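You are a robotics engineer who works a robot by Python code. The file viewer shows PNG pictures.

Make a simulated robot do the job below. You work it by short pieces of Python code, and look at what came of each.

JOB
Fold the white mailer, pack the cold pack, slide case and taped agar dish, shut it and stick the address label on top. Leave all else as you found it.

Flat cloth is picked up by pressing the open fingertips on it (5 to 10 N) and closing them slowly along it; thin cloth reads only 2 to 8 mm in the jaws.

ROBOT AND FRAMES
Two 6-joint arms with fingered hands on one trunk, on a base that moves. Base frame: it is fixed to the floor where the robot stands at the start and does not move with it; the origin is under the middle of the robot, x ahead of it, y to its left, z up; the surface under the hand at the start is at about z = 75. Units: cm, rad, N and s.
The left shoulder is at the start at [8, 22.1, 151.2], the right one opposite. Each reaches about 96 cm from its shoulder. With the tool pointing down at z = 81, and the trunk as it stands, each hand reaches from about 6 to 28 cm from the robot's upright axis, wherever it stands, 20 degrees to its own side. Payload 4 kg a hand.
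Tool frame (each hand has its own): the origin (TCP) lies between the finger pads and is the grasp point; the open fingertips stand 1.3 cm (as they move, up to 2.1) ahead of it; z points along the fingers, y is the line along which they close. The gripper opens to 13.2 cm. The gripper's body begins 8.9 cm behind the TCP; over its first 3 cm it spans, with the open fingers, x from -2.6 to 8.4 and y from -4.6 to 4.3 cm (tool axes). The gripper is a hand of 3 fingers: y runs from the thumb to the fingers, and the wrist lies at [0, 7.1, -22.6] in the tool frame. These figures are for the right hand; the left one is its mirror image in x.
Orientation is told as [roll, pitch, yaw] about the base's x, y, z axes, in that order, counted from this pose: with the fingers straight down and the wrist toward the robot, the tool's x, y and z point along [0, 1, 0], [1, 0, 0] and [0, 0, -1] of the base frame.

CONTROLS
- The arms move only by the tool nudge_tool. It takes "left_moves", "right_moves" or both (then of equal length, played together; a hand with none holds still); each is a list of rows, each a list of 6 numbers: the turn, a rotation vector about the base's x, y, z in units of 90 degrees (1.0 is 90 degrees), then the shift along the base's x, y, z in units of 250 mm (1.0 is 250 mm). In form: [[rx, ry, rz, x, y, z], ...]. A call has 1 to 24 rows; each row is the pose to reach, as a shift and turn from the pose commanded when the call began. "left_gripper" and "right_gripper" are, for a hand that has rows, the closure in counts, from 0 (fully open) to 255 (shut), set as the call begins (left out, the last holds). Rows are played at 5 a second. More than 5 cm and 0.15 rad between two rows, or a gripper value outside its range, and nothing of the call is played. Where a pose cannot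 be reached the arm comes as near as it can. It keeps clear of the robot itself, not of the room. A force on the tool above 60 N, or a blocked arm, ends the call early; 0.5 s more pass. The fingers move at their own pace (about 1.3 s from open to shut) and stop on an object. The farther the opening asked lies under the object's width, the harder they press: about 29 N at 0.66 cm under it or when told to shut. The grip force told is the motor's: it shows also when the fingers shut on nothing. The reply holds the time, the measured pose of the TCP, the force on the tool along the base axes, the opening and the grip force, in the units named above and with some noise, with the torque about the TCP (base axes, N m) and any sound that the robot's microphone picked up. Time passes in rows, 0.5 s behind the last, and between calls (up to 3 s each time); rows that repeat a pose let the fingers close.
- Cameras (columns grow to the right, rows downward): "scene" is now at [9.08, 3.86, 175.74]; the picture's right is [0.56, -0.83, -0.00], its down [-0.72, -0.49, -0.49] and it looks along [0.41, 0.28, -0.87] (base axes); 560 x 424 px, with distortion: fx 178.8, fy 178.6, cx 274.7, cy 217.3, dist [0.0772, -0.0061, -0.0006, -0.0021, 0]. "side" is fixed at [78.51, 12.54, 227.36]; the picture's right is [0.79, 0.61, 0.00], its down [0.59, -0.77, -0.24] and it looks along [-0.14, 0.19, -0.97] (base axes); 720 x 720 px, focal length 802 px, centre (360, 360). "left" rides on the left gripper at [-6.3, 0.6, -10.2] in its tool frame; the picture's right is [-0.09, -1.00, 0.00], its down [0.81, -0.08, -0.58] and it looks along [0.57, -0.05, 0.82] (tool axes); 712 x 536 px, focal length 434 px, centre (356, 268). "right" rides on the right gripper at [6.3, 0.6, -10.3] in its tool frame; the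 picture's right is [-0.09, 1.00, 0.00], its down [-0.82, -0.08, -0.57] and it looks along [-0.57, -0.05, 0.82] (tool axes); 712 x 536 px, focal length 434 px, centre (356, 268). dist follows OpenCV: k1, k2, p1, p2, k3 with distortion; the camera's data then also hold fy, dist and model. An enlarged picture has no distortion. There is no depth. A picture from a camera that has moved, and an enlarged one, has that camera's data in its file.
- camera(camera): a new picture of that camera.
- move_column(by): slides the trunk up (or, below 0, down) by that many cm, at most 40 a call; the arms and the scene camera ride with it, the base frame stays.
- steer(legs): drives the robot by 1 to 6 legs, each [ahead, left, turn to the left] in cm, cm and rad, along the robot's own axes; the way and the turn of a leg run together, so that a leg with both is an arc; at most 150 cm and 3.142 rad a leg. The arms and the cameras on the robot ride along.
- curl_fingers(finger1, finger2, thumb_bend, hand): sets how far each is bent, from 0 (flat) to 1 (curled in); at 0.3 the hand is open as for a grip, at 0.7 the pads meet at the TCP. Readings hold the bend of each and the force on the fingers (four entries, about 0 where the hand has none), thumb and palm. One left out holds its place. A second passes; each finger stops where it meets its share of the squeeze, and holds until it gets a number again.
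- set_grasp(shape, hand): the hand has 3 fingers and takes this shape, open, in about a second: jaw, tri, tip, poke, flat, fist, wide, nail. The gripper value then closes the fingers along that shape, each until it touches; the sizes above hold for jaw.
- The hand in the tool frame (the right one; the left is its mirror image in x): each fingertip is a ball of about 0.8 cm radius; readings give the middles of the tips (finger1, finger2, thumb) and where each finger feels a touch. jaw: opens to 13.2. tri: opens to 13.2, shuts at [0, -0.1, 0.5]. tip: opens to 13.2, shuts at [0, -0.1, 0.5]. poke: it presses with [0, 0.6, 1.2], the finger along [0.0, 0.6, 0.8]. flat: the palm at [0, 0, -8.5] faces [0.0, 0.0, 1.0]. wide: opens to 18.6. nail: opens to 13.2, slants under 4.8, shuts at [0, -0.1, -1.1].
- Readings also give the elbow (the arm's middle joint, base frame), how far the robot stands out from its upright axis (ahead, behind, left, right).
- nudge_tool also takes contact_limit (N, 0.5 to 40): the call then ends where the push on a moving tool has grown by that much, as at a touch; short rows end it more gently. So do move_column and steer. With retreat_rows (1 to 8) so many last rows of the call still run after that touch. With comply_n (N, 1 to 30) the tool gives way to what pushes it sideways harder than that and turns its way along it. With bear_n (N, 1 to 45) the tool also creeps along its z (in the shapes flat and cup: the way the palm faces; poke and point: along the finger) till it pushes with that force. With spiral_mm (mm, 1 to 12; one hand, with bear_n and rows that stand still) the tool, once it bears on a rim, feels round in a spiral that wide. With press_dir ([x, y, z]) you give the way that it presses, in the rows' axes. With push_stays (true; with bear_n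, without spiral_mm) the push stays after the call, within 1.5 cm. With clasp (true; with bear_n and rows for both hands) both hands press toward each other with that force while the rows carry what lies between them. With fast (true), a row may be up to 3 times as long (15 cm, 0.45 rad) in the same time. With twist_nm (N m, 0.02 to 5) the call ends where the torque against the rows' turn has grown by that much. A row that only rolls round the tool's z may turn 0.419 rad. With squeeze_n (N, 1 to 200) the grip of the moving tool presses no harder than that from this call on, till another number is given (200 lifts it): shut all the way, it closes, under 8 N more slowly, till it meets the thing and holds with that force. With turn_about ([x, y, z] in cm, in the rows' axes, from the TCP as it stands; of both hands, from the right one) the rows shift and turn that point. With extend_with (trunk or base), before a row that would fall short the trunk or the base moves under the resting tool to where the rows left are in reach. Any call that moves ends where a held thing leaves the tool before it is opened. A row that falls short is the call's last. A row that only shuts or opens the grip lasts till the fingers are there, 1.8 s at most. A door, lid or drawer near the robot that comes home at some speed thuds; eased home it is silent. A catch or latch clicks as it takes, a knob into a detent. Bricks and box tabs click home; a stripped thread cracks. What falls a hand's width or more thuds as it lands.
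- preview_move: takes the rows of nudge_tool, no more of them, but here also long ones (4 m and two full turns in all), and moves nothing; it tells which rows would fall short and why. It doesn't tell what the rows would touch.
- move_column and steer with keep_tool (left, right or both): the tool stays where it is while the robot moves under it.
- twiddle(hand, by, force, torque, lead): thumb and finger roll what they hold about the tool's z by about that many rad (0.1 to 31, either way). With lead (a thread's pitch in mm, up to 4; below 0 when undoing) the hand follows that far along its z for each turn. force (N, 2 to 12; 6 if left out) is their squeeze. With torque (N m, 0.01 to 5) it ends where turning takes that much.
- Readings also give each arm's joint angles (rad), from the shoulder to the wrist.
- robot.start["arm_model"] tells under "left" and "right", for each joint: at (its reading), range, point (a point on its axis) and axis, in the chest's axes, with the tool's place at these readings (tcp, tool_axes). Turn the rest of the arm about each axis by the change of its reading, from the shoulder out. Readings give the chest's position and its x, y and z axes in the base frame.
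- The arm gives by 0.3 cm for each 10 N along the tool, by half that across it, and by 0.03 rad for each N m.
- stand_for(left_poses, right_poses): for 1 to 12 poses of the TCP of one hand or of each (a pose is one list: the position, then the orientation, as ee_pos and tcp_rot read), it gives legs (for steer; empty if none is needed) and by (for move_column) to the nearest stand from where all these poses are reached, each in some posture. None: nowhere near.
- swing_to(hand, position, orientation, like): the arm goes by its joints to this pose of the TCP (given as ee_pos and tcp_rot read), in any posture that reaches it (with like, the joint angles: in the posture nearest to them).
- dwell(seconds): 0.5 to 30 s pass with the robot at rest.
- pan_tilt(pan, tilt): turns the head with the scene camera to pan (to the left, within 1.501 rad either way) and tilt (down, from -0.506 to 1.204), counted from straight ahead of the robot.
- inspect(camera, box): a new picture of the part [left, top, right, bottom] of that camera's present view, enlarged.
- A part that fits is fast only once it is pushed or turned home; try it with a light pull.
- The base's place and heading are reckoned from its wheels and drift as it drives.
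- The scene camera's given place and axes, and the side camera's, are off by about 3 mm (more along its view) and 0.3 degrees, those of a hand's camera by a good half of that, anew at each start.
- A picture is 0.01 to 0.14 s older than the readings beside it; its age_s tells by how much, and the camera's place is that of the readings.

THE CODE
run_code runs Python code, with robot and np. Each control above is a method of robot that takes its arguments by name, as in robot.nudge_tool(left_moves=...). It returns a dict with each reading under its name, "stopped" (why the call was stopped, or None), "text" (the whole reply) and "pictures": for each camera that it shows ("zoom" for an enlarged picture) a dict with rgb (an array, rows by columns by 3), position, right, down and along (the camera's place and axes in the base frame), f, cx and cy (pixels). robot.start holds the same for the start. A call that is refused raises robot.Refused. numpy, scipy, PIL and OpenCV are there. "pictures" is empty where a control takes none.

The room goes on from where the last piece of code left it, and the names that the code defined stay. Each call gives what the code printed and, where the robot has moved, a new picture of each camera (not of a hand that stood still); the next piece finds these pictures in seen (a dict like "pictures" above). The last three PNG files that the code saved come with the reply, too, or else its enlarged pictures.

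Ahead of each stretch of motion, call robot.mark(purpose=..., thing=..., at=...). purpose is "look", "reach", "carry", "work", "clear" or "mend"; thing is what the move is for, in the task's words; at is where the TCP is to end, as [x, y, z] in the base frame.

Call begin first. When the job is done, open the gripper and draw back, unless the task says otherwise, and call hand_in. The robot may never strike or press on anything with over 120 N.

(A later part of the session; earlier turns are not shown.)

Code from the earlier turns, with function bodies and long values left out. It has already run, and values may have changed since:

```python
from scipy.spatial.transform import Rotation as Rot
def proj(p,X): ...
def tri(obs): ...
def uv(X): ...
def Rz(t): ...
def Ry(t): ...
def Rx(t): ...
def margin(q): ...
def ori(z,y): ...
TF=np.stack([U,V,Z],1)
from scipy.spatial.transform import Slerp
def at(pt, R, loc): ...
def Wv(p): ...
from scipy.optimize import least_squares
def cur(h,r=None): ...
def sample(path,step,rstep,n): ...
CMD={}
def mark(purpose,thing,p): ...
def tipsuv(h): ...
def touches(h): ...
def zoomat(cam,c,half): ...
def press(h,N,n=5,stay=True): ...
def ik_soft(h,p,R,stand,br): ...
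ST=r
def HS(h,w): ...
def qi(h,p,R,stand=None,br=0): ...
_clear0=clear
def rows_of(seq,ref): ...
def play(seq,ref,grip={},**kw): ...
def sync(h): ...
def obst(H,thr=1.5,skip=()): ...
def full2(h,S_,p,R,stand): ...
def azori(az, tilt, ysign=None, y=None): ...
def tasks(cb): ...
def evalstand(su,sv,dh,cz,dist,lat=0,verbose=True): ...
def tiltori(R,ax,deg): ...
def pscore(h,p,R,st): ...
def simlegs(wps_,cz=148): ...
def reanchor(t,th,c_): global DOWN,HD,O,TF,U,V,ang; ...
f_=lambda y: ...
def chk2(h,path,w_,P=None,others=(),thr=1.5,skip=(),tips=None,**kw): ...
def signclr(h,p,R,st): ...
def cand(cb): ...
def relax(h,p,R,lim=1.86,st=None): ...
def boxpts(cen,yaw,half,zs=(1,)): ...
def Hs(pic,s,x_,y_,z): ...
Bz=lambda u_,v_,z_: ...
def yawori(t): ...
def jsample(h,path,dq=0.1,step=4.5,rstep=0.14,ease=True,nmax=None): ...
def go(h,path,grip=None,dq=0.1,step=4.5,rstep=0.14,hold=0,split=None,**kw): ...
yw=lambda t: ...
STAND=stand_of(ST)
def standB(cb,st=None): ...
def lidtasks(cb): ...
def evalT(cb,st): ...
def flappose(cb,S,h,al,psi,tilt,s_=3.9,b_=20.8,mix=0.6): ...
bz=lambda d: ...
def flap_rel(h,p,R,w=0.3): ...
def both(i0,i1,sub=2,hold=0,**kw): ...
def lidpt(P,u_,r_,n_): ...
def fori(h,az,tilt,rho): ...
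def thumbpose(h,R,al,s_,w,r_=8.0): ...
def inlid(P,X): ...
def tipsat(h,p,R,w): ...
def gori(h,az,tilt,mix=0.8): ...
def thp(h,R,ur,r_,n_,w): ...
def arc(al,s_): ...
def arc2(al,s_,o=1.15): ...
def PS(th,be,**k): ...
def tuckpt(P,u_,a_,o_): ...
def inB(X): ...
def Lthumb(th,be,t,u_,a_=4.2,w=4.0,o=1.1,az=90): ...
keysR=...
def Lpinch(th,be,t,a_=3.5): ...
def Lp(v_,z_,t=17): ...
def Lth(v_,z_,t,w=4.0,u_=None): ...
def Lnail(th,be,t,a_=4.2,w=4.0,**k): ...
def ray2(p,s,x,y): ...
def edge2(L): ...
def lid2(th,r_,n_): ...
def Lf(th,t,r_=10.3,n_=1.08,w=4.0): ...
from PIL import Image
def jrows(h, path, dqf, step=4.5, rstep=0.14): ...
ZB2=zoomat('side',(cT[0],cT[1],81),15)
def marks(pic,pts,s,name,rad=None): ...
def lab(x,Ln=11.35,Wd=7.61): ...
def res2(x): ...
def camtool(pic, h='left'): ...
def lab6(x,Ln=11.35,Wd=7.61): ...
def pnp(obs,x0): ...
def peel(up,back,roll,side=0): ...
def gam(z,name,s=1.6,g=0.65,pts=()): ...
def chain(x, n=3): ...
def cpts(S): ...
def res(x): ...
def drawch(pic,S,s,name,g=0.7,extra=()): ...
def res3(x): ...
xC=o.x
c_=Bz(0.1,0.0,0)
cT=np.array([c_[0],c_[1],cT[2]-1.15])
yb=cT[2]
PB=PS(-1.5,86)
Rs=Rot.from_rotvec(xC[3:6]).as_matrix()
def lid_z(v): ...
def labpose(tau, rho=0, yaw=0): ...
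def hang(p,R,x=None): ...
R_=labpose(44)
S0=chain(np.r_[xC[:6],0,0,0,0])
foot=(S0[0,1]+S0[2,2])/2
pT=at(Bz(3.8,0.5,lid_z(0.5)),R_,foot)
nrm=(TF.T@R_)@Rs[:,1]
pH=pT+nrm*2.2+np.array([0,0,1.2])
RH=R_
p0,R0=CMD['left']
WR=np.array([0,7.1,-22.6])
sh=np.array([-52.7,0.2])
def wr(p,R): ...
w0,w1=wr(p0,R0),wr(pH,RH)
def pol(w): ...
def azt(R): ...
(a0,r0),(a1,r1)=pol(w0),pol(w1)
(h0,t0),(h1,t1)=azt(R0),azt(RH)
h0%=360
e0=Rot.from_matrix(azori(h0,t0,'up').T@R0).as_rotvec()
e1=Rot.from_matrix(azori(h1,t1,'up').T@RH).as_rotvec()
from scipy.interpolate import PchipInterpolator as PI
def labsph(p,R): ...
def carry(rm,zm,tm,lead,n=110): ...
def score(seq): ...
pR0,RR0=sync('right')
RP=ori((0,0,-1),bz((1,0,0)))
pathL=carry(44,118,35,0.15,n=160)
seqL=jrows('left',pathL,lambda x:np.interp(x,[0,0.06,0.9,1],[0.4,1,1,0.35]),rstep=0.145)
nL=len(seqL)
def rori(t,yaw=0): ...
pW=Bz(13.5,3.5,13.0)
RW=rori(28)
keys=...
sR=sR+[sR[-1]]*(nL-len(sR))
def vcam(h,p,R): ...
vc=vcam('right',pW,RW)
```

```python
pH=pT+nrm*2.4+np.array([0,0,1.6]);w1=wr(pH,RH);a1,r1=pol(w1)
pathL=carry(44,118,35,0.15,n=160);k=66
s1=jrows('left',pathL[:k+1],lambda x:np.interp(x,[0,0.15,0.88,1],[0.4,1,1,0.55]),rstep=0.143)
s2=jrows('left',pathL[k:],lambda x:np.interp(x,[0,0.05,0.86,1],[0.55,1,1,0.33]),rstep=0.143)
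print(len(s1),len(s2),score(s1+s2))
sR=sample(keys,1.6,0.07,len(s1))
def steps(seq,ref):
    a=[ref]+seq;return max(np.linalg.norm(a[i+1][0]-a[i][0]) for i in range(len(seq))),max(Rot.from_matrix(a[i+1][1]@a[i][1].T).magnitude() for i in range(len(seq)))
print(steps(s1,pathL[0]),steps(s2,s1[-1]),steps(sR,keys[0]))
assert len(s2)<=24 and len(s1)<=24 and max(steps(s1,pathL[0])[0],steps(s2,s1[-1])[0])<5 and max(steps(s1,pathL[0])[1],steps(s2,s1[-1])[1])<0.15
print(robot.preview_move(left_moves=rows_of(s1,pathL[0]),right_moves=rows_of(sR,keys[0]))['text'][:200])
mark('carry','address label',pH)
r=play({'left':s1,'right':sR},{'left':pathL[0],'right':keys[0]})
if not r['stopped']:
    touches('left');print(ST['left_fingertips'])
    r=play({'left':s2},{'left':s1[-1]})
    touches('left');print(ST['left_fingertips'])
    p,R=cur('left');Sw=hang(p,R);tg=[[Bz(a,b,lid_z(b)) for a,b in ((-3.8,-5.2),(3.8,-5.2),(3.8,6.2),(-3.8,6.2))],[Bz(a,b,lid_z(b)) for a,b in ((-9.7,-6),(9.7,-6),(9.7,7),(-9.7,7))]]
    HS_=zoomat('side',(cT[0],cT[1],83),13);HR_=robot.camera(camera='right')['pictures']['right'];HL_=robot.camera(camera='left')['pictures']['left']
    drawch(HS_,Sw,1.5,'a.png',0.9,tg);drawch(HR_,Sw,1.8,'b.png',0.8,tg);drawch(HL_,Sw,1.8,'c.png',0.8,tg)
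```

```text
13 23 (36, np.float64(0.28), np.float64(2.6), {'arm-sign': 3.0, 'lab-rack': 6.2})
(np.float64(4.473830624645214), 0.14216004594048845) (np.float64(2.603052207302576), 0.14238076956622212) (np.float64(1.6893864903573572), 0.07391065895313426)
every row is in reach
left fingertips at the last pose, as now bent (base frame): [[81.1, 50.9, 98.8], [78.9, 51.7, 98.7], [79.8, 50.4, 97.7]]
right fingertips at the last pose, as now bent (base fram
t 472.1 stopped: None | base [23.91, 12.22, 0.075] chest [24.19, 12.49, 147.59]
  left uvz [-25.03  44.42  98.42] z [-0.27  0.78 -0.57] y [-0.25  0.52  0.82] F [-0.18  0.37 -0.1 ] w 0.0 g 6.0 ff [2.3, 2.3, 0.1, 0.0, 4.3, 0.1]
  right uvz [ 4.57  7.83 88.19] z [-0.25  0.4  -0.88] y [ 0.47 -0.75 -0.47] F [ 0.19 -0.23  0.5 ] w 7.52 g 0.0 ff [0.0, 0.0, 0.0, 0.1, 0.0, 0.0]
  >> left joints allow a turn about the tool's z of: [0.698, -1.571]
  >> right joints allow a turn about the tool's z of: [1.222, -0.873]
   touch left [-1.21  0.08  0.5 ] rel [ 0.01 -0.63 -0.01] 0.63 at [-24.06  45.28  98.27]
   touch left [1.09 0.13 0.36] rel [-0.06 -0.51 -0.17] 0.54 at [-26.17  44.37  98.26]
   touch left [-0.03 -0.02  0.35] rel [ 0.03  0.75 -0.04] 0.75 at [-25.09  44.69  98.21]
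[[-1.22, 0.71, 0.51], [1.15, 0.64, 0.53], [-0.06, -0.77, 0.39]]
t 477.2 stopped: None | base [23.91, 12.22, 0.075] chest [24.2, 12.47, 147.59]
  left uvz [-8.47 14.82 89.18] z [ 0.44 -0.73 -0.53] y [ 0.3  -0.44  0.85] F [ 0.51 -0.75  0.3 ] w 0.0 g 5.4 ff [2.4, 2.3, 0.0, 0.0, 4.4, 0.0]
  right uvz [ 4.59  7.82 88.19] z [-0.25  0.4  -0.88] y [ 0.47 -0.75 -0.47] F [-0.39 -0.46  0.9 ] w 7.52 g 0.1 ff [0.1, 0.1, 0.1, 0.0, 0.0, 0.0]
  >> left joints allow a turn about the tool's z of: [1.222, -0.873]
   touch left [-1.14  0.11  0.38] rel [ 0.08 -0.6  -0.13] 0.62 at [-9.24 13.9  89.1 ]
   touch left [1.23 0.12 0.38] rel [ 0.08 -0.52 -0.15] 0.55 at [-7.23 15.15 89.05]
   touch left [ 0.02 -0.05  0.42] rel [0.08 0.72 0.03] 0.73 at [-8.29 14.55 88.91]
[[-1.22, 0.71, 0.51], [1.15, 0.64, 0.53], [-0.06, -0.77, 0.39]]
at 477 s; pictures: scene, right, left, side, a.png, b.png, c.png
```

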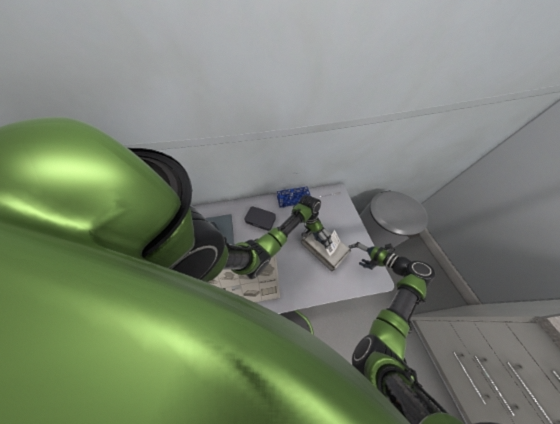

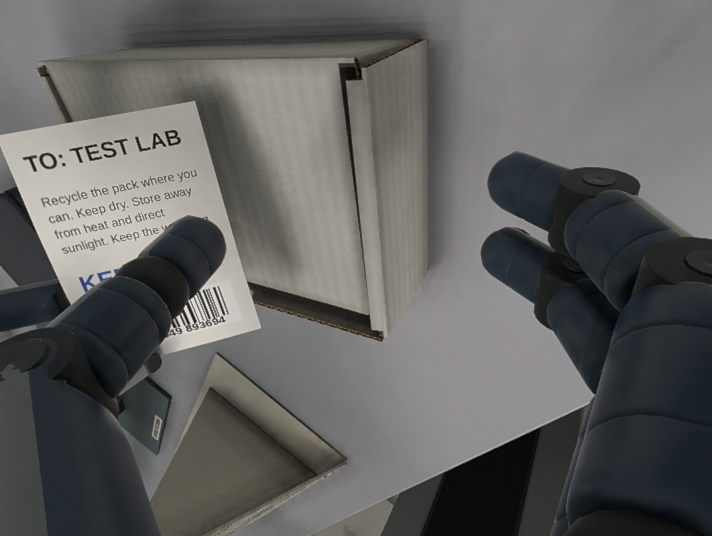

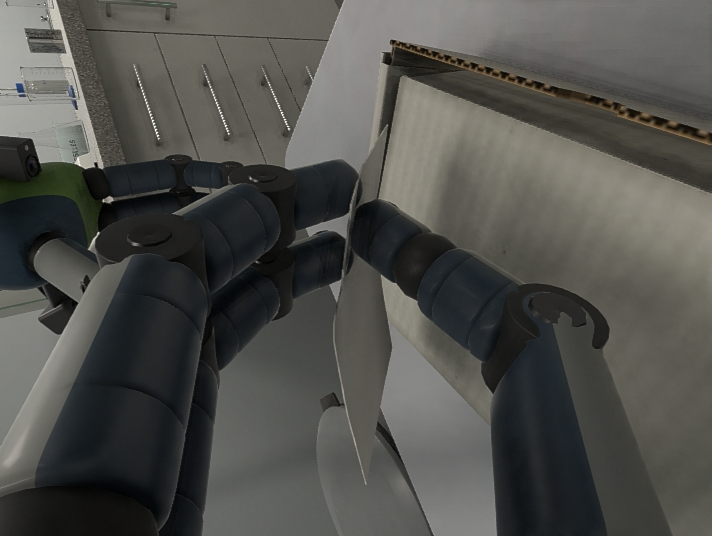

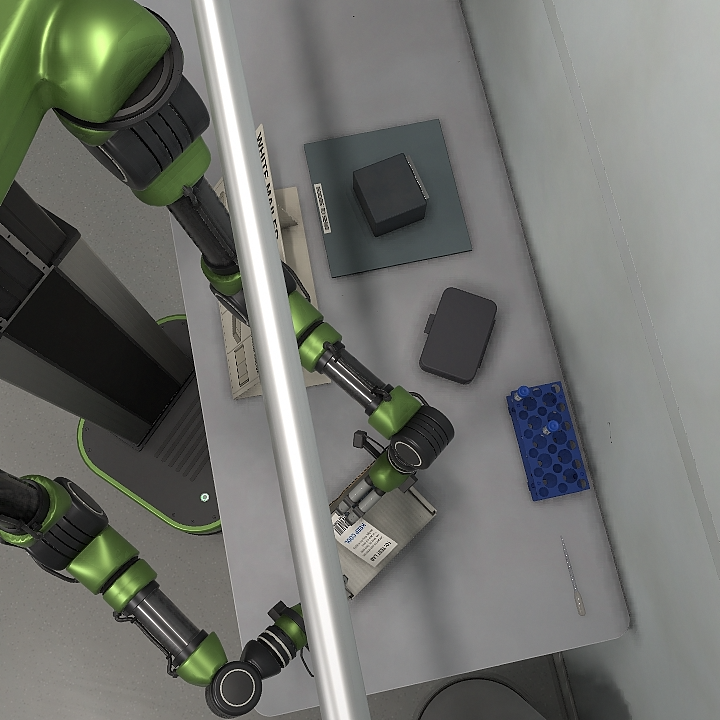

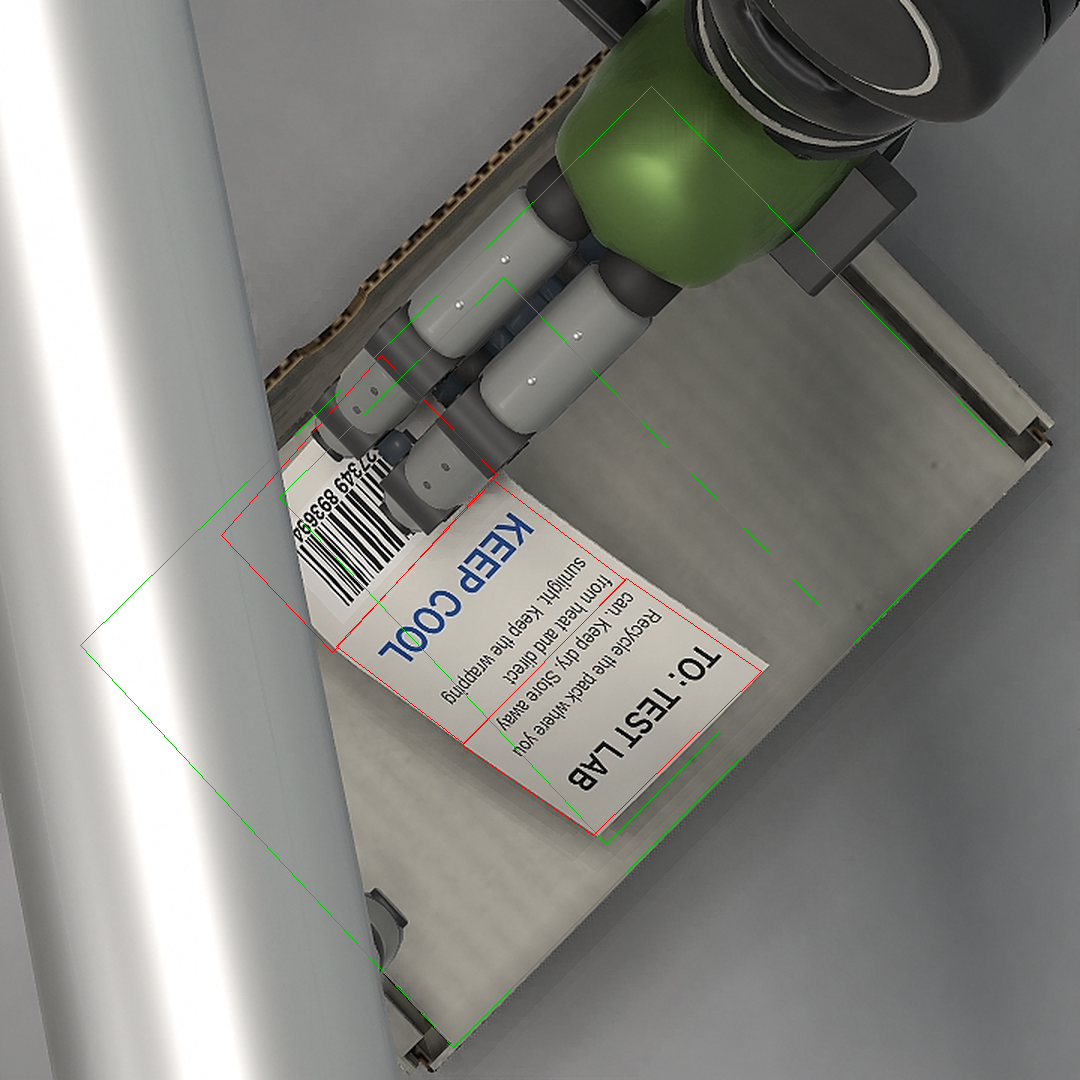

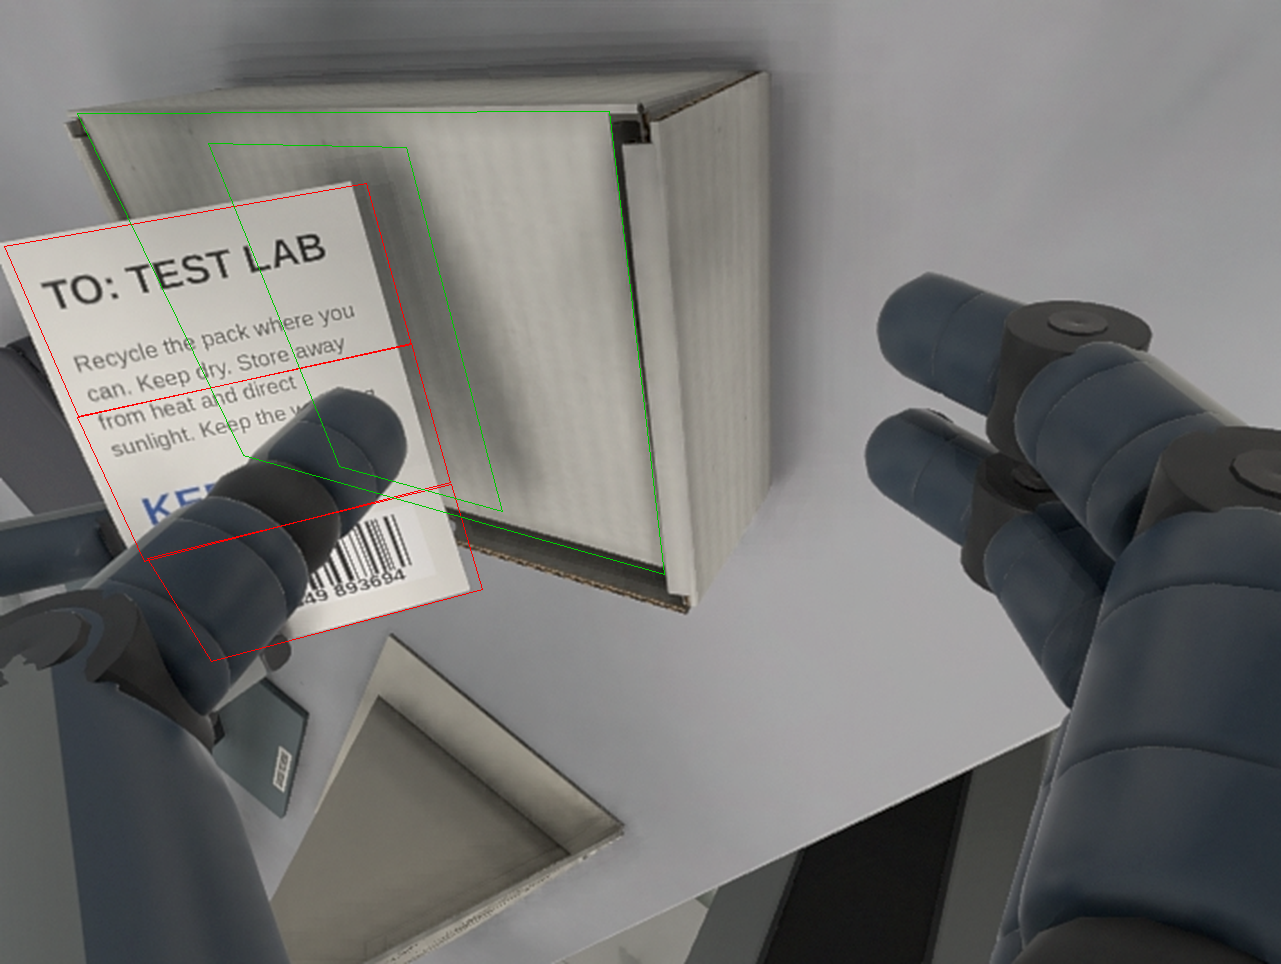

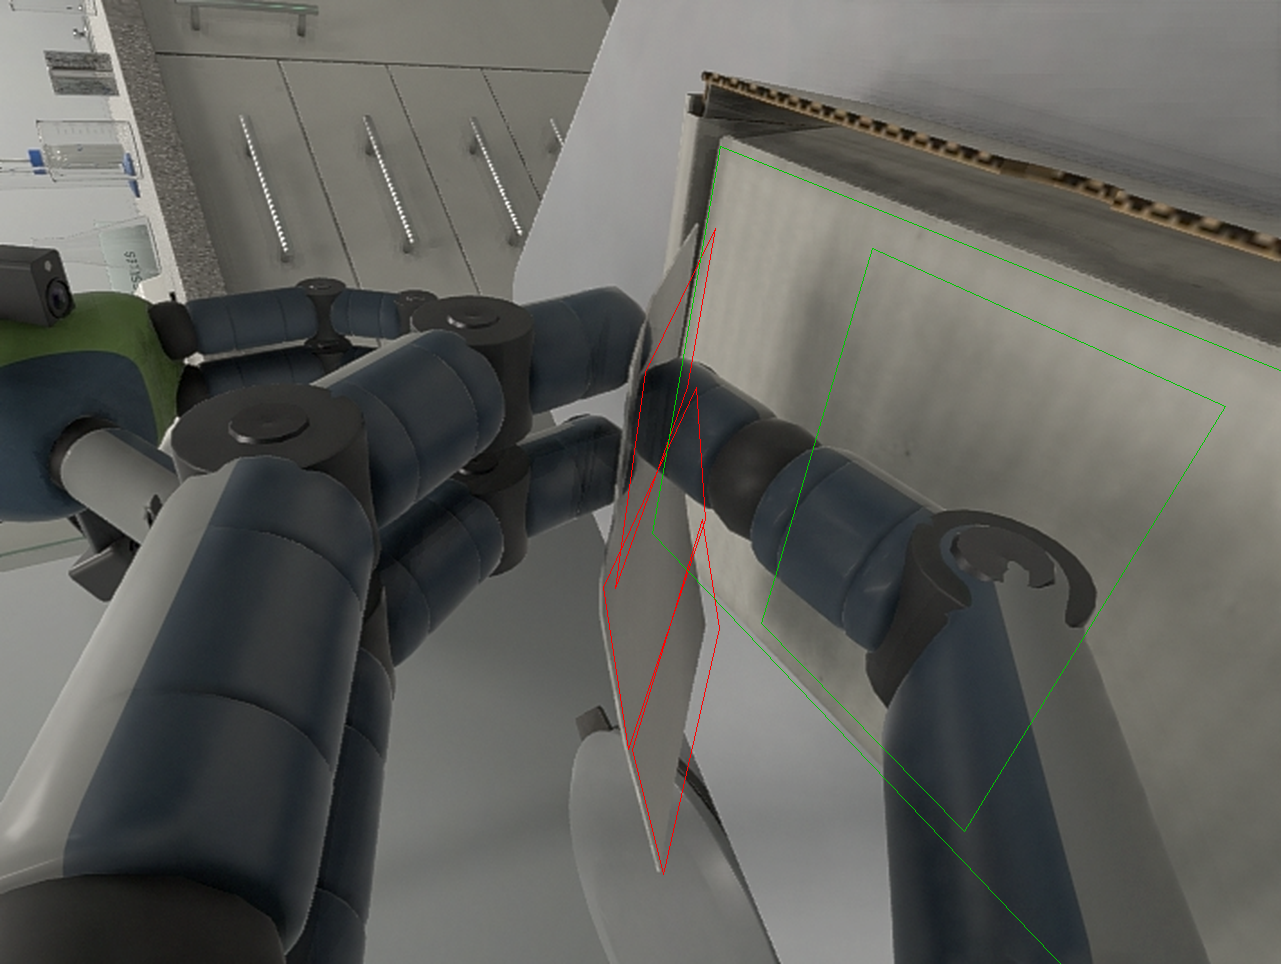

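```python
def T3(*o):
    X,e=tri([(p,a/s-.5,b/s-.5) for p,s,a,b in o]);return inB(uv(X))[0],e
print('lid FR',T3((HR_,1.8,664,567),(HL_,1.8,722,137)))
print('lid BR',T3((HR_,1.8,610,113),(HS_,1.5,456,1046)))
print('lid BL',T3((HR_,1.8,80,118),(HS_,1.5,1020,459)))
print('front wall R',T3((HR_,1.8,688,611),(HL_,1.8,705,73)))
for z_ in (6.2,6.4,6.6): print(z_,'front edge by L',inB(Hs(HL_,1.8,1280,346,75.25+z_))[0],inB(Hs(HL_,1.8,722,137,75.25+z_))[0],'by R',inB(Hs(HR_,1.8,450,507,75.25+z_))[0],'spot',inB(Hs(HL_,1.8,908,453,75.25+z_))[0],inB(Hs(ZB2,1.5,484,537,75.25+z_))[0])
print('NL',T3((HR_,1.8,351,181),(HS_,1.5,594,835),(HL_,1.8,706,625)))
print('NR',T3((HS_,1.5,769,666),(HL_,1.8,662,873)))
print('FL',T3((HR_,1.8,470,591),(HL_,1.8,697,224)))
print({k:inB(v)[0] for k,v in cpts(Sw).items()})
obs2=[(HR_,1.8,'NL',351,181),(HR_,1.8,'FL',470,591),(HR_,1.8,'NR',-1,242),(HS_,1.5,'NL',594,835),(HS_,1.5,'NR',769,666),(HS_,1.5,'kR',502,477),(HL_,1.8,'FL',697,224),(HL_,1.8,'NL',706,625),(HL_,1.8,'NR',662,873)]
pm,Rm=cur('left');pm=(pm+CMD['left'][0])/2;Rt=TF.T@CMD['left'][1]
def res4(x):
    C=cpts(chain(x));o=[]
    for pic,s,k,a,b in obs2:
        X=Wv(pm+Rt@C[k]);dep=(X-pic['position'])@pic['along'];o+=list((proj(pic,X)[0]+.5-np.array([a,b])/s)*dep/pic['f'])
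    return np.r_[o,0.4*(x[:3]-xC[:3]),1.0*(x[3:6]-xC[3:6]),3*(x[7]-x[6]/4),2*x[8:10]]
o=least_squares(res4,xC[:10]);xD=o.x
print('FR',xD[:3],'rot',np.degrees(xD[3:6]),'bend',np.degrees(xD[6:8]),'twist',np.degrees(xD[8:10]));print(o.fun[:18].reshape(-1,2).T)
print({k:inB(pm+Rt@v)[0] for k,v in cpts(chain(xD)).items()})
print('straight',{k:inB(pm+Rt@v)[0] for k,v in cpts(chain(np.r_[xD[:6],0,0,0,0])).items()})
```

```text
lid FR (array([ 9.69, -6.07,  6.07]), [0.19, 0.19])
lid BR (array([9.64, 7.  , 6.43]), [0.03, 0.03])
lid BL (array([-9.8 ,  6.79,  6.44]), [0.07, 0.07])
front wall R (array([10.5 , -7.45,  6.29]), [0.21, 0.21])
6.2 front edge by L [-3.99 -6.31  6.2 ] [ 9.73 -6.23  6.2 ] by R [ 1.35 -5.7   6.2 ] spot [ 1.26 -1.33  6.2 ] [ 0.97 -1.15  6.2 ]
6.4 front edge by L [-4.04 -6.36  6.4 ] [ 9.48 -6.28  6.4 ] by R [ 1.57 -5.5   6.4 ] spot [ 1.13 -1.46  6.4 ] [ 0.97 -1.15  6.4 ]
6.6 front edge by L [-4.09 -6.41  6.6 ] [ 9.23 -6.33  6.6 ] by R [ 1.8 -5.3  6.6] spot [ 1.   -1.58  6.6 ] [ 0.98 -1.14  6.6 ]
NL (array([3.95, 5.8 , 8.52]), [0.17, 0.08, 0.2])
NR (array([-1.52,  5.73, 13.64]), [0.13, 0.13])
FL (array([ 5.34, -5.31,  9.87]), [0.19, 0.19])
{'FR': array([-0.09, -5.44, 14.74]), 'FL': array([ 5.4 , -5.33,  9.46]), 'NL': array([3.89, 5.79, 8.13]), 'NR': array([-1.42,  5.74, 13.6 ]), 'kL': array([ 5.31, -1.56,  9.45]), 'kR': array([-0.04, -1.62, 14.87])}
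FR [-1.58  0.37 -1.28] rot [10.56  1.17  1.86] bend [14.83  3.72] twist [ 0.38 -0.07]
[[ 0.2   0.13 -0.04 -0.06 -0.05 -0.03  0.09  0.06  0.05]
 [ 0.12  0.15  0.08  0.11  0.05 -0.03  0.17  0.16  0.21]]
{'FR': array([-0.19, -5.35, 15.02]), 'FL': array([ 5.39, -5.3 ,  9.83]), 'NL': array([3.99, 5.82, 8.45]), 'NR': array([-1.56,  5.78, 13.66]), 'kL': array([ 5.42, -1.5 ,  9.9 ]), 'kR': array([-0.15, -1.55, 15.11])}
straight {'FR': array([-0.19, -5.35, 15.02]), 'FL': array([ 5.39, -5.3 ,  9.83]), 'NL': array([ 5.5 ,  6.1 , 10.07]), 'NR': array([-0.09,  6.05, 15.25]), 'kL': array([ 5.43, -1.5 ,  9.91]), 'kR': array([-0.16, -1.55, 15.1 ])}
at 477 s; pictures: none, as the robot has not moved
```

```python
pc,Rc=CMD['left'];Rt=TF.T@Rc
Cs=cpts(chain(np.r_[xD[:6],0,0,0,0]));footT=(Cs['FL']+Cs['NL'])/2
f0=inB(pm+Rt@footT)[0];ft=np.array([3.8,0.45,6.30]);D_=ft-f0;print('foot now',f0,'shift',D_)
MID=np.array([0,-0.05,0.45])
pTch=pc+bz(D_);m0=inB(pm+bz(D_)+Rt@MID)[0];fy=np.array([3.8,m0[1],np.interp(m0[1],[-5.3,6.1],[6.17,6.43])])
d0=np.hypot(*(m0-fy)[[0,2]]);tau0=np.degrees(np.arctan2((m0-fy)[2],-(m0-fy)[0]));print('pinch',m0,'d0',d0,'tau0',tau0,azt(Rc))
mref=pTch+Rt@MID
def lay(tau,dt):
    R=Rot.from_rotvec(TF@bz((0,1,0))*np.radians(dt)).as_matrix()@Rc
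    t,t0_=np.radians([tau,tau0]);m=mref+bz((-d0*(np.cos(t)-np.cos(t0_)),0,d0*(np.sin(t)-np.sin(t0_))))
    return at(m,R,MID),R
seq=[(pc+bz((0,0.1,-0.45)),Rc),(pc+bz((-0.02,0.25,-1.25)),Rc),(pc+bz((-0.2,0.32,-2.03)),Rc),(pc+bz((-0.92,0.2,-2.85)),Rc),(pTch,Rc)]
for tau,dt in ((39,3),(35,6),(31.5,9),(28,12),(25.5,14.5),(24,16)): seq.append(lay(tau,dt))
for p,R in seq:
    H=full2('left',HS('left',0.01),p,R,STAND);X=inB(H[1]);i=[j for j,n_ in enumerate(H[0]) if n_.startswith('th')]
    hgt=(X[i,2]-H[2][i]-6.25);print(inB(p)[0],'tilt %.0f'%azt(R)[1],'thumb low %.2f (%d)'%(hgt.min(),hgt.argmin()),'sign %.1f'%signclr('left',p,R,STAND),qi('left',p,R))
```

```text
foot now [5.44 0.4  9.95] shift [-1.64  0.05 -3.65]
pinch [-0.59 -3.75 10.06] d0 5.845571903179293 tau0 41.25488009051298 (np.float64(-58.92587165791295), np.float64(32.31240657707))
[ 0.74 -3.65 13.61] tilt 32 thumb low 5.04 (4) sign 3.5 q [-0.13  0.22  1.31  0.3  -1.58 -1.67] m 0.43 D 61 wd 46
[ 0.72 -3.5  12.81] tilt 32 thumb low 4.24 (4) sign 3.4 q [-0.13  0.23  1.28  0.3  -1.55 -1.68] m 0.45 D 62 wd 46
[ 0.54 -3.43 12.03] tilt 32 thumb low 3.46 (4) sign 3.2 q [-0.12  0.23  1.25  0.3  -1.53 -1.69] m 0.48 D 63 wd 46
[-0.18 -3.55 11.21] tilt 32 thumb low 2.64 (4) sign 3.1 q [-0.11  0.24  1.22  0.3  -1.51 -1.71] m 0.50 D 63 wd 46
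[-0.91 -3.7  10.41] tilt 32 thumb low 1.84 (4) sign 3.0 q [-0.09  0.24  1.19  0.3  -1.49 -1.73] m 0.52 D 64 wd 46
[-1.04 -3.7  10.25] tilt 35 thumb low 1.99 (4) sign 3.0 q [-0.11  0.23  1.22  0.25 -1.5  -1.71] m 0.51 D 63 wd 46
[-1.27 -3.7   9.94] tilt 38 thumb low 1.92 (10) sign 3.0 q [-0.13  0.23  1.23  0.2  -1.5  -1.68] m 0.50 D 63 wd 46
[-1.45 -3.7   9.66] tilt 41 thumb low 1.65 (10) sign 3.0 q [-0.15  0.22  1.25  0.15 -1.51 -1.66] m 0.50 D 63 wd 46
[-1.61 -3.7   9.36] tilt 44 thumb low 1.37 (10) sign 3.0 q [-0.17  0.22  1.27  0.09 -1.51 -1.63] m 0.49 D 62 wd 46
[-1.71 -3.7   9.15] tilt 47 thumb low 1.17 (10) sign 3.1 q [-0.18  0.22  1.28  0.05 -1.52 -1.61] m 0.49 D 62 wd 46
[-1.76 -3.7   9.02] tilt 48 thumb low 1.05 (10) sign 3.1 q [-0.2   0.22  1.28  0.03 -1.52 -1.6 ] m 0.49 D 62 wd 46
at 477 s; pictures: none, as the robot has not moved
```

```python
seq=seq[:5]+[lay(*k) for k in ((38.5,2.5),(34.5,5),(30.5,8),(27,10.5),(24.7,12.3),(23.5,13))]
p,R=seq[-1];H=full2('left',HS('left',0.01),p,R,STAND);X=inB(H[1]);i=[j for j,n_ in enumerate(H[0]) if n_.startswith('th')];print((X[i,2]-H[2][i]-6.25))
mark('carry','address label',seq[-1][0])
r=play({'left':seq},{'left':(pc,Rc)},contact_limit=7)
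touches('left');print(ST['left_fingertips'])
def look3(S=(),half=10):
    global HS_,HR_,HL_
    HS_=zoomat('side',Bz(0,0.5,6.4),half);HR_=robot.camera(camera='right')['pictures']['right'];HL_=robot.camera(camera='left')['pictures']['left']
    drawch(HS_,S,1.5,'a.png',0.9,tg);drawch(HR_,S,1.8,'b.png',0.8,tg);drawch(HL_,S,1.8,'c.png',0.8,tg)
look3()
```

```text
[6.14 5.06 3.99 2.91 1.74 1.68 1.51 1.36 1.26 1.12 0.97]
t 480.6 stopped: None | base [23.91, 12.22, 0.075] chest [24.21, 12.47, 147.59]
  left uvz [-9.69 17.11 84.24] z [ 0.36 -0.6  -0.71] y [ 0.39 -0.59  0.7 ] F [ 0.46 -0.39  0.7 ] w 0.0 g 6.0 ff [2.2, 2.3, 0.0, 0.1, 4.4, 0.0]
  right uvz [ 4.59  7.82 88.19] z [-0.25  0.4  -0.88] y [ 0.47 -0.75 -0.47] F [-0.12  1.07 -0.7 ] w 7.52 g 0.1 ff [0.0, 0.0, 0.1, 0.0, 0.0, 0.0]
  >> left joints allow a turn about the tool's z of: [1.222, -1.92]
   touch left [-1.1   0.1   0.44] rel [ 0.12 -0.61 -0.07] 0.63 at [-10.42  16.2   84.02]
   touch left [1.16 0.12 0.35] rel [ 0.01 -0.52 -0.18] 0.55 at [-8.54 17.45 84.05]
   touch left [-0.04 -0.05  0.41] rel [0.02 0.72 0.02] 0.72 at [-9.59 16.87 83.91]
[[-1.22, 0.71, 0.51], [1.15, 0.64, 0.53], [-0.06, -0.77, 0.39]]
at 481 s; pictures: scene, left, side, a.png, b.png, c.png
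```

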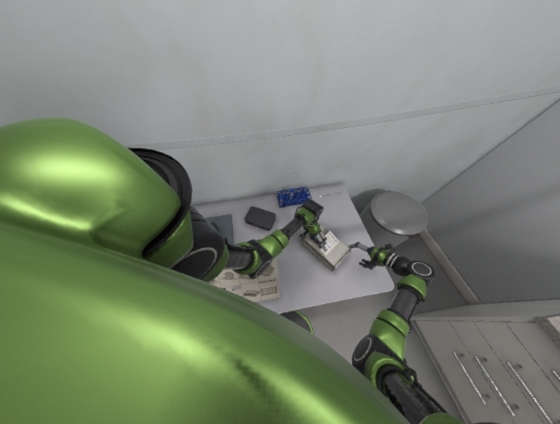

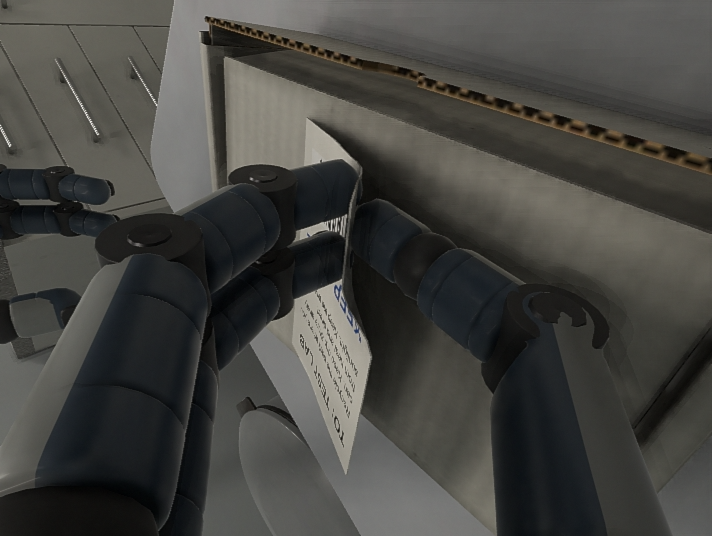

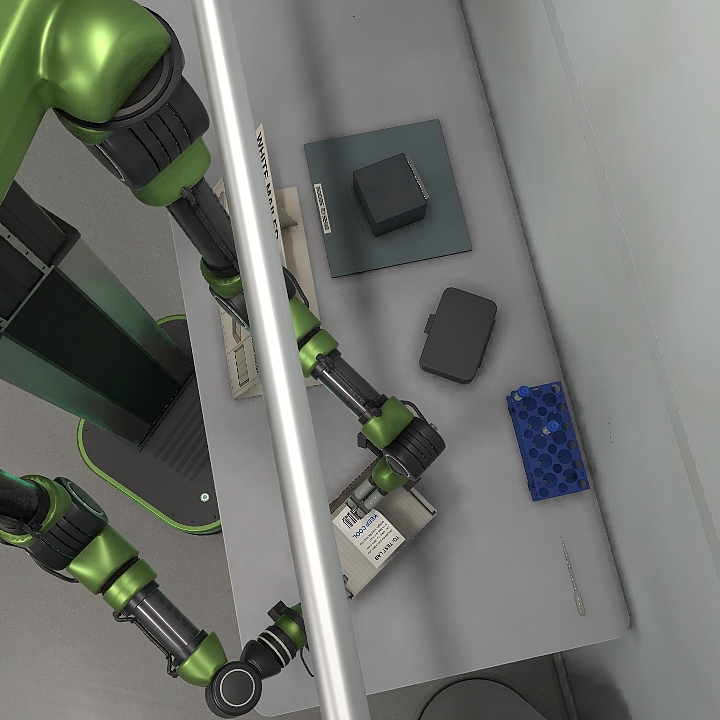

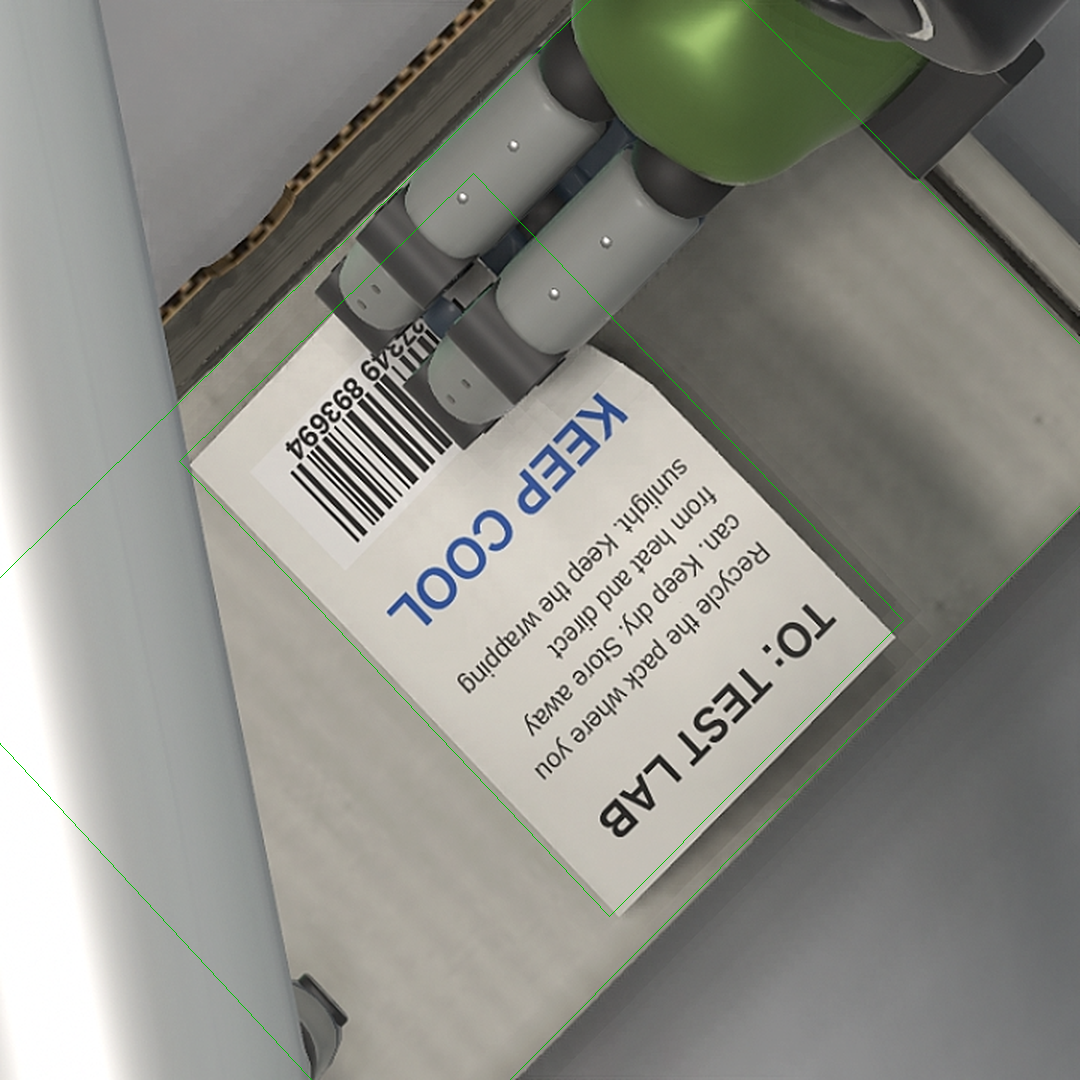

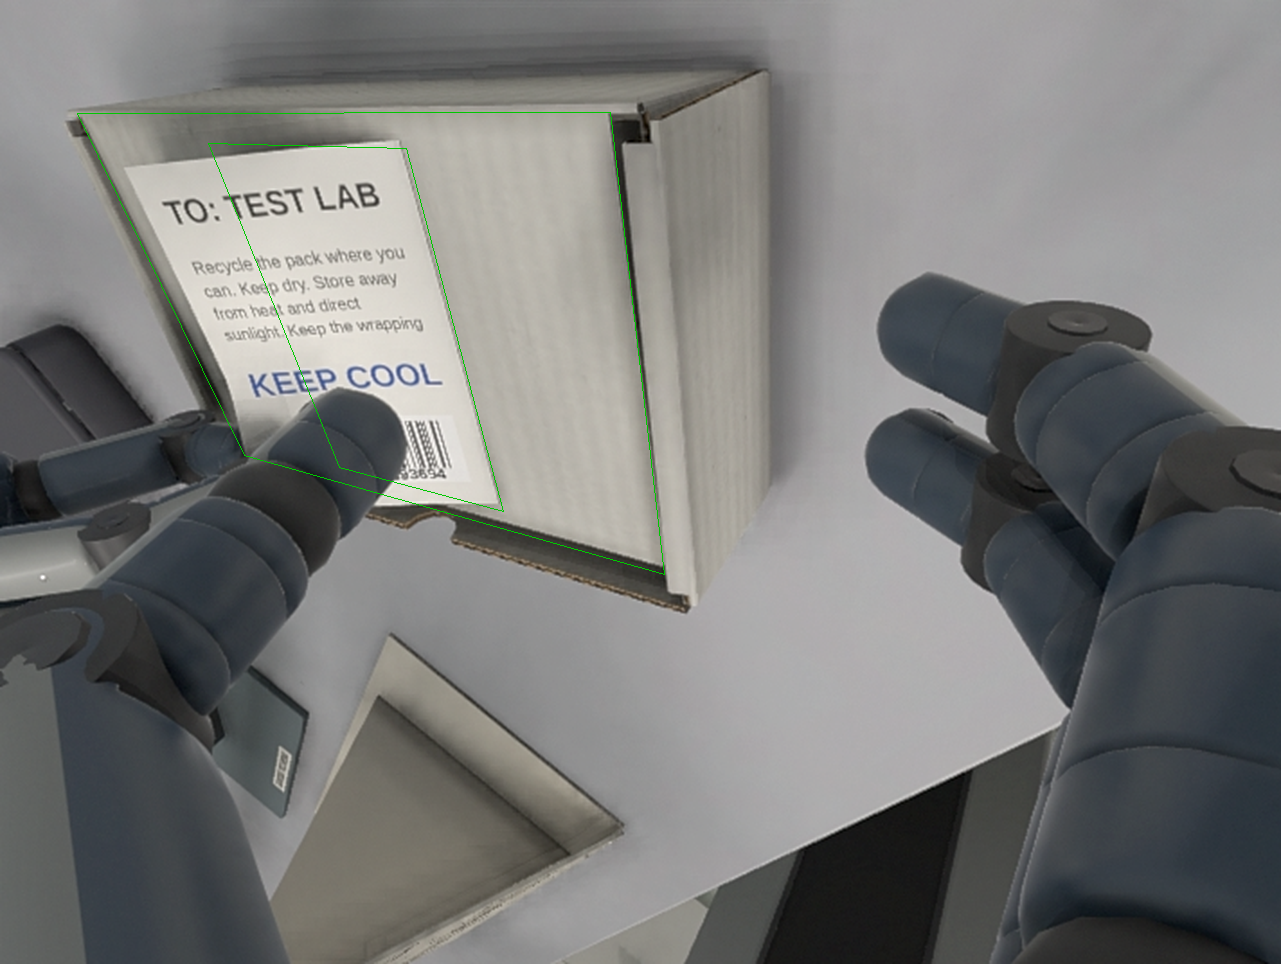

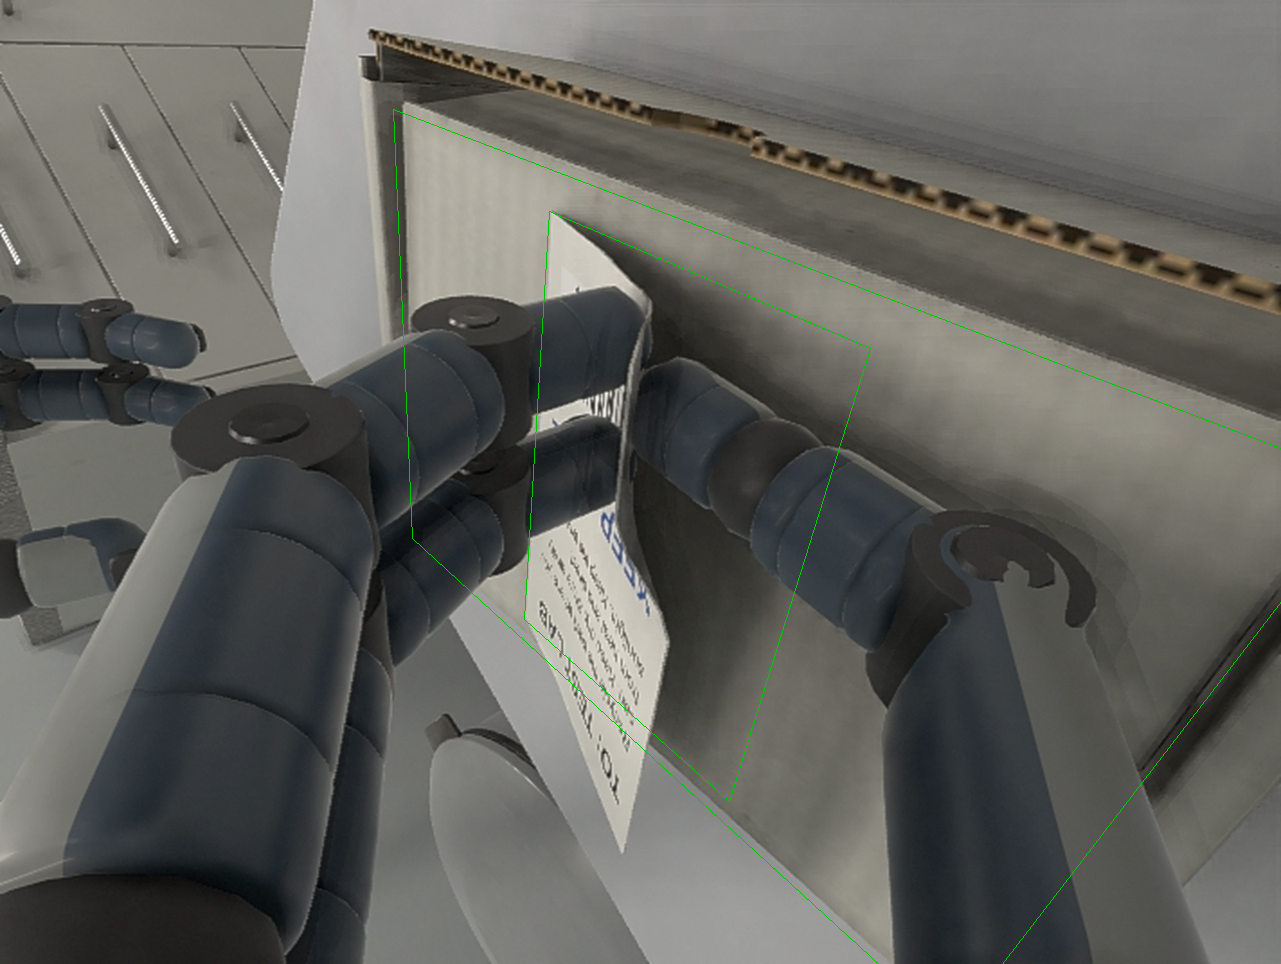

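```python
pr,Rr=CMD['right'];FT=np.array([0,4.6,0.47])
print(ST['right_fingertips'])
pA=at(Bz(2.3,2.9,9.0),Rr,FT);pP=at(Bz(2.3,2.9,7.4),Rr,FT)
keys=[(pr,Rr),(at(Bz(9,3.1,11.2),Rr,FT),Rr),(at(Bz(3.6,2.9,10.6),Rr,FT),Rr),(pA,Rr)]
sR=sample(keys,3.0,0.1,8)
pl_,Rl=CMD['left'];HLs=full2('left',HS('left',0.01),pl_,Rl,STAND)
for p,R in sR+[(pP,Rr)]:
    HR=full2('right',HS('right',7.5),p,R,STAND);Dm=np.linalg.norm(HLs[1][:,None]-HR[1][None],axis=2)-HLs[2][:,None]-HR[2][None];i,j=np.unravel_index(Dm.argmin(),Dm.shape)
    d=_clear0(HR,PB,(),3);print(inB(p)[0],'to L %.1f'%Dm.min(),HLs[0][i],HR[0][j],sorted(d.items(),key=lambda kv:kv[1])[:2],'thumb',inB(tipsat('right',p,R,7.5)[2])[0],qi('right',p,R))
```

```text
[[1.18, 4.43, 0.49], [-1.14, 4.5, 0.55], [-0.02, -4.7, 0.44]]
[12.28  3.44 13.11] to L 9.6 f2 thtip [] thumb [ 7.97  3.44 14.93] q [ 0.14  0.14  1.36  1.2  -1.47  1.54] m 0.54 D 61 wd 43
[10.05  3.33 13.32] to L 7.7 f2 thtip [] thumb [ 5.75  3.33 15.13] q [ 0.08  0.15  1.36  1.2  -1.42  1.56] m 0.58 D 61 wd 43
[ 7.83  3.23 13.53] to L 6.0 f2 thtip [] thumb [ 3.52  3.23 15.34] q [ 0.03  0.15  1.36  1.19 -1.38  1.58] m 0.63 D 61 wd 43
[ 5.6   3.12 13.73] to L 4.5 f2 thtip [] thumb [ 1.3   3.12 15.55] q [-0.02  0.16  1.35  1.19 -1.33  1.6 ] m 0.68 D 61 wd 44
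[ 3.38  3.03 13.58] to L 3.7 f2 thtip [] thumb [-0.92  3.03 15.39] q [-0.07  0.18  1.33  1.19 -1.28  1.61] m 0.72 D 61 wd 44
[ 1.16  2.95 13.33] to L 3.6 f2 th [] thumb [-3.15  2.95 15.14] q [-0.11  0.2   1.3   1.2  -1.23  1.62] m 0.77 D 62 wd 45
[-0.76  2.9  12.53] to L 3.4 f2 th [('f1tip-lid', 2.7), ('f2tip-lid', 2.8)] thumb [-5.07  2.9  14.34] q [-0.15  0.22  1.24  1.2  -1.18  1.6 ] m 0.82 D 63 wd 46
[-1.54  2.9  11.57] to L 3.3 f2 th [('f1tip-lid', 1.8), ('f2tip-lid', 1.8)] thumb [-5.84  2.9  13.39] q [-0.17  0.23  1.19  1.22 -1.16  1.58] m 0.85 D 64 wd 46
[-1.54  2.9   9.97] to L 3.2 f2 th [('f1tip-lid', 0.2), ('f2tip-lid', 0.2)] thumb [-5.84  2.9  11.79] q [-0.17  0.25  1.12  1.24 -1.14  1.52] m 0.82 D 65 wd 46
at 481 s; pictures: none, as the robot has not moved
```

```python
pB_=at(Bz(2.3,2.9,8.4),Rr,FT)
keys=[(pr,Rr),(at(Bz(9,3.1,11.2),Rr,FT),Rr),(at(Bz(3.4,2.9,10.4),Rr,FT),Rr),(at(Bz(2.4,2.9,9.4),Rr,FT),Rr),(pB_,Rr)]
sR=sample(keys,3.0,0.1,8)
mark('work','address label',pP)
r=play({'right':sR},{'right':(pr,Rr)})
if not r['stopped']:
    r=press('right',7,7,True);print(inB(tipsuv('right')))
    look3()
```

```text
t 482.7 stopped: None | base [23.91, 12.22, 0.075] chest [24.19, 12.5, 147.59]
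  left uvz [-9.73 17.1  84.24] z [ 0.36 -0.6  -0.71] y [ 0.39 -0.59  0.7 ] F [-0.52 -0.31  0.2 ] w 0.0 g 6.1 ff [2.2, 2.3, 0.0, 0.0, 4.4, 0.0]
  right uvz [-3.89 20.34 86.1 ] z [-0.25  0.4  -0.88] y [ 0.47 -0.75 -0.47] F [-0.03 -0.42  0.8 ] w 7.52 g 0.1 ff [0.1, 0.0, 0.0, 0.0, 0.1, 0.0]
  >> right joints allow a turn about the tool's z of: [1.047, -5.061]
t 484.8 stopped: None | base [23.91, 12.22, 0.075] chest [24.3, 12.41, 147.65]
  left uvz [-9.72 17.08 84.24] z [ 0.36 -0.6  -0.71] y [ 0.39 -0.59  0.7 ] F [ 0.61  0.52 -1.2 ] w 0.0 g 5.8 ff [2.3, 2.3, 0.0, 0.1, 4.5, 0.0]
  right uvz [-3.88 20.38 85.12] z [-0.24  0.39 -0.89] y [ 0.47 -0.75 -0.46] F [-0.8  -1.99  8.4 ] w 7.37 g 0.0 ff [7.0, 1.0, 0.1, 0.0, 0.1, 0.0]
  >> right joints allow a turn about the tool's z of: [1.047, -5.061]
   touch right [1.56 4.44 1.41] rel [0.4  0.03 0.88] 0.97 at [-0.8  18.42 81.83]
   touch right [-1.36  4.61  1.44] rel [-0.22  0.11  0.89] 0.92 at [-3.21 16.77 81.71]
[[ 2.05  4.17  7.37]
 [ 2.11  1.87  7.3 ]
 [-5.99  3.   11.65]]
at 485 s; pictures: scene, right, side, a.png, b.png, c.png
```

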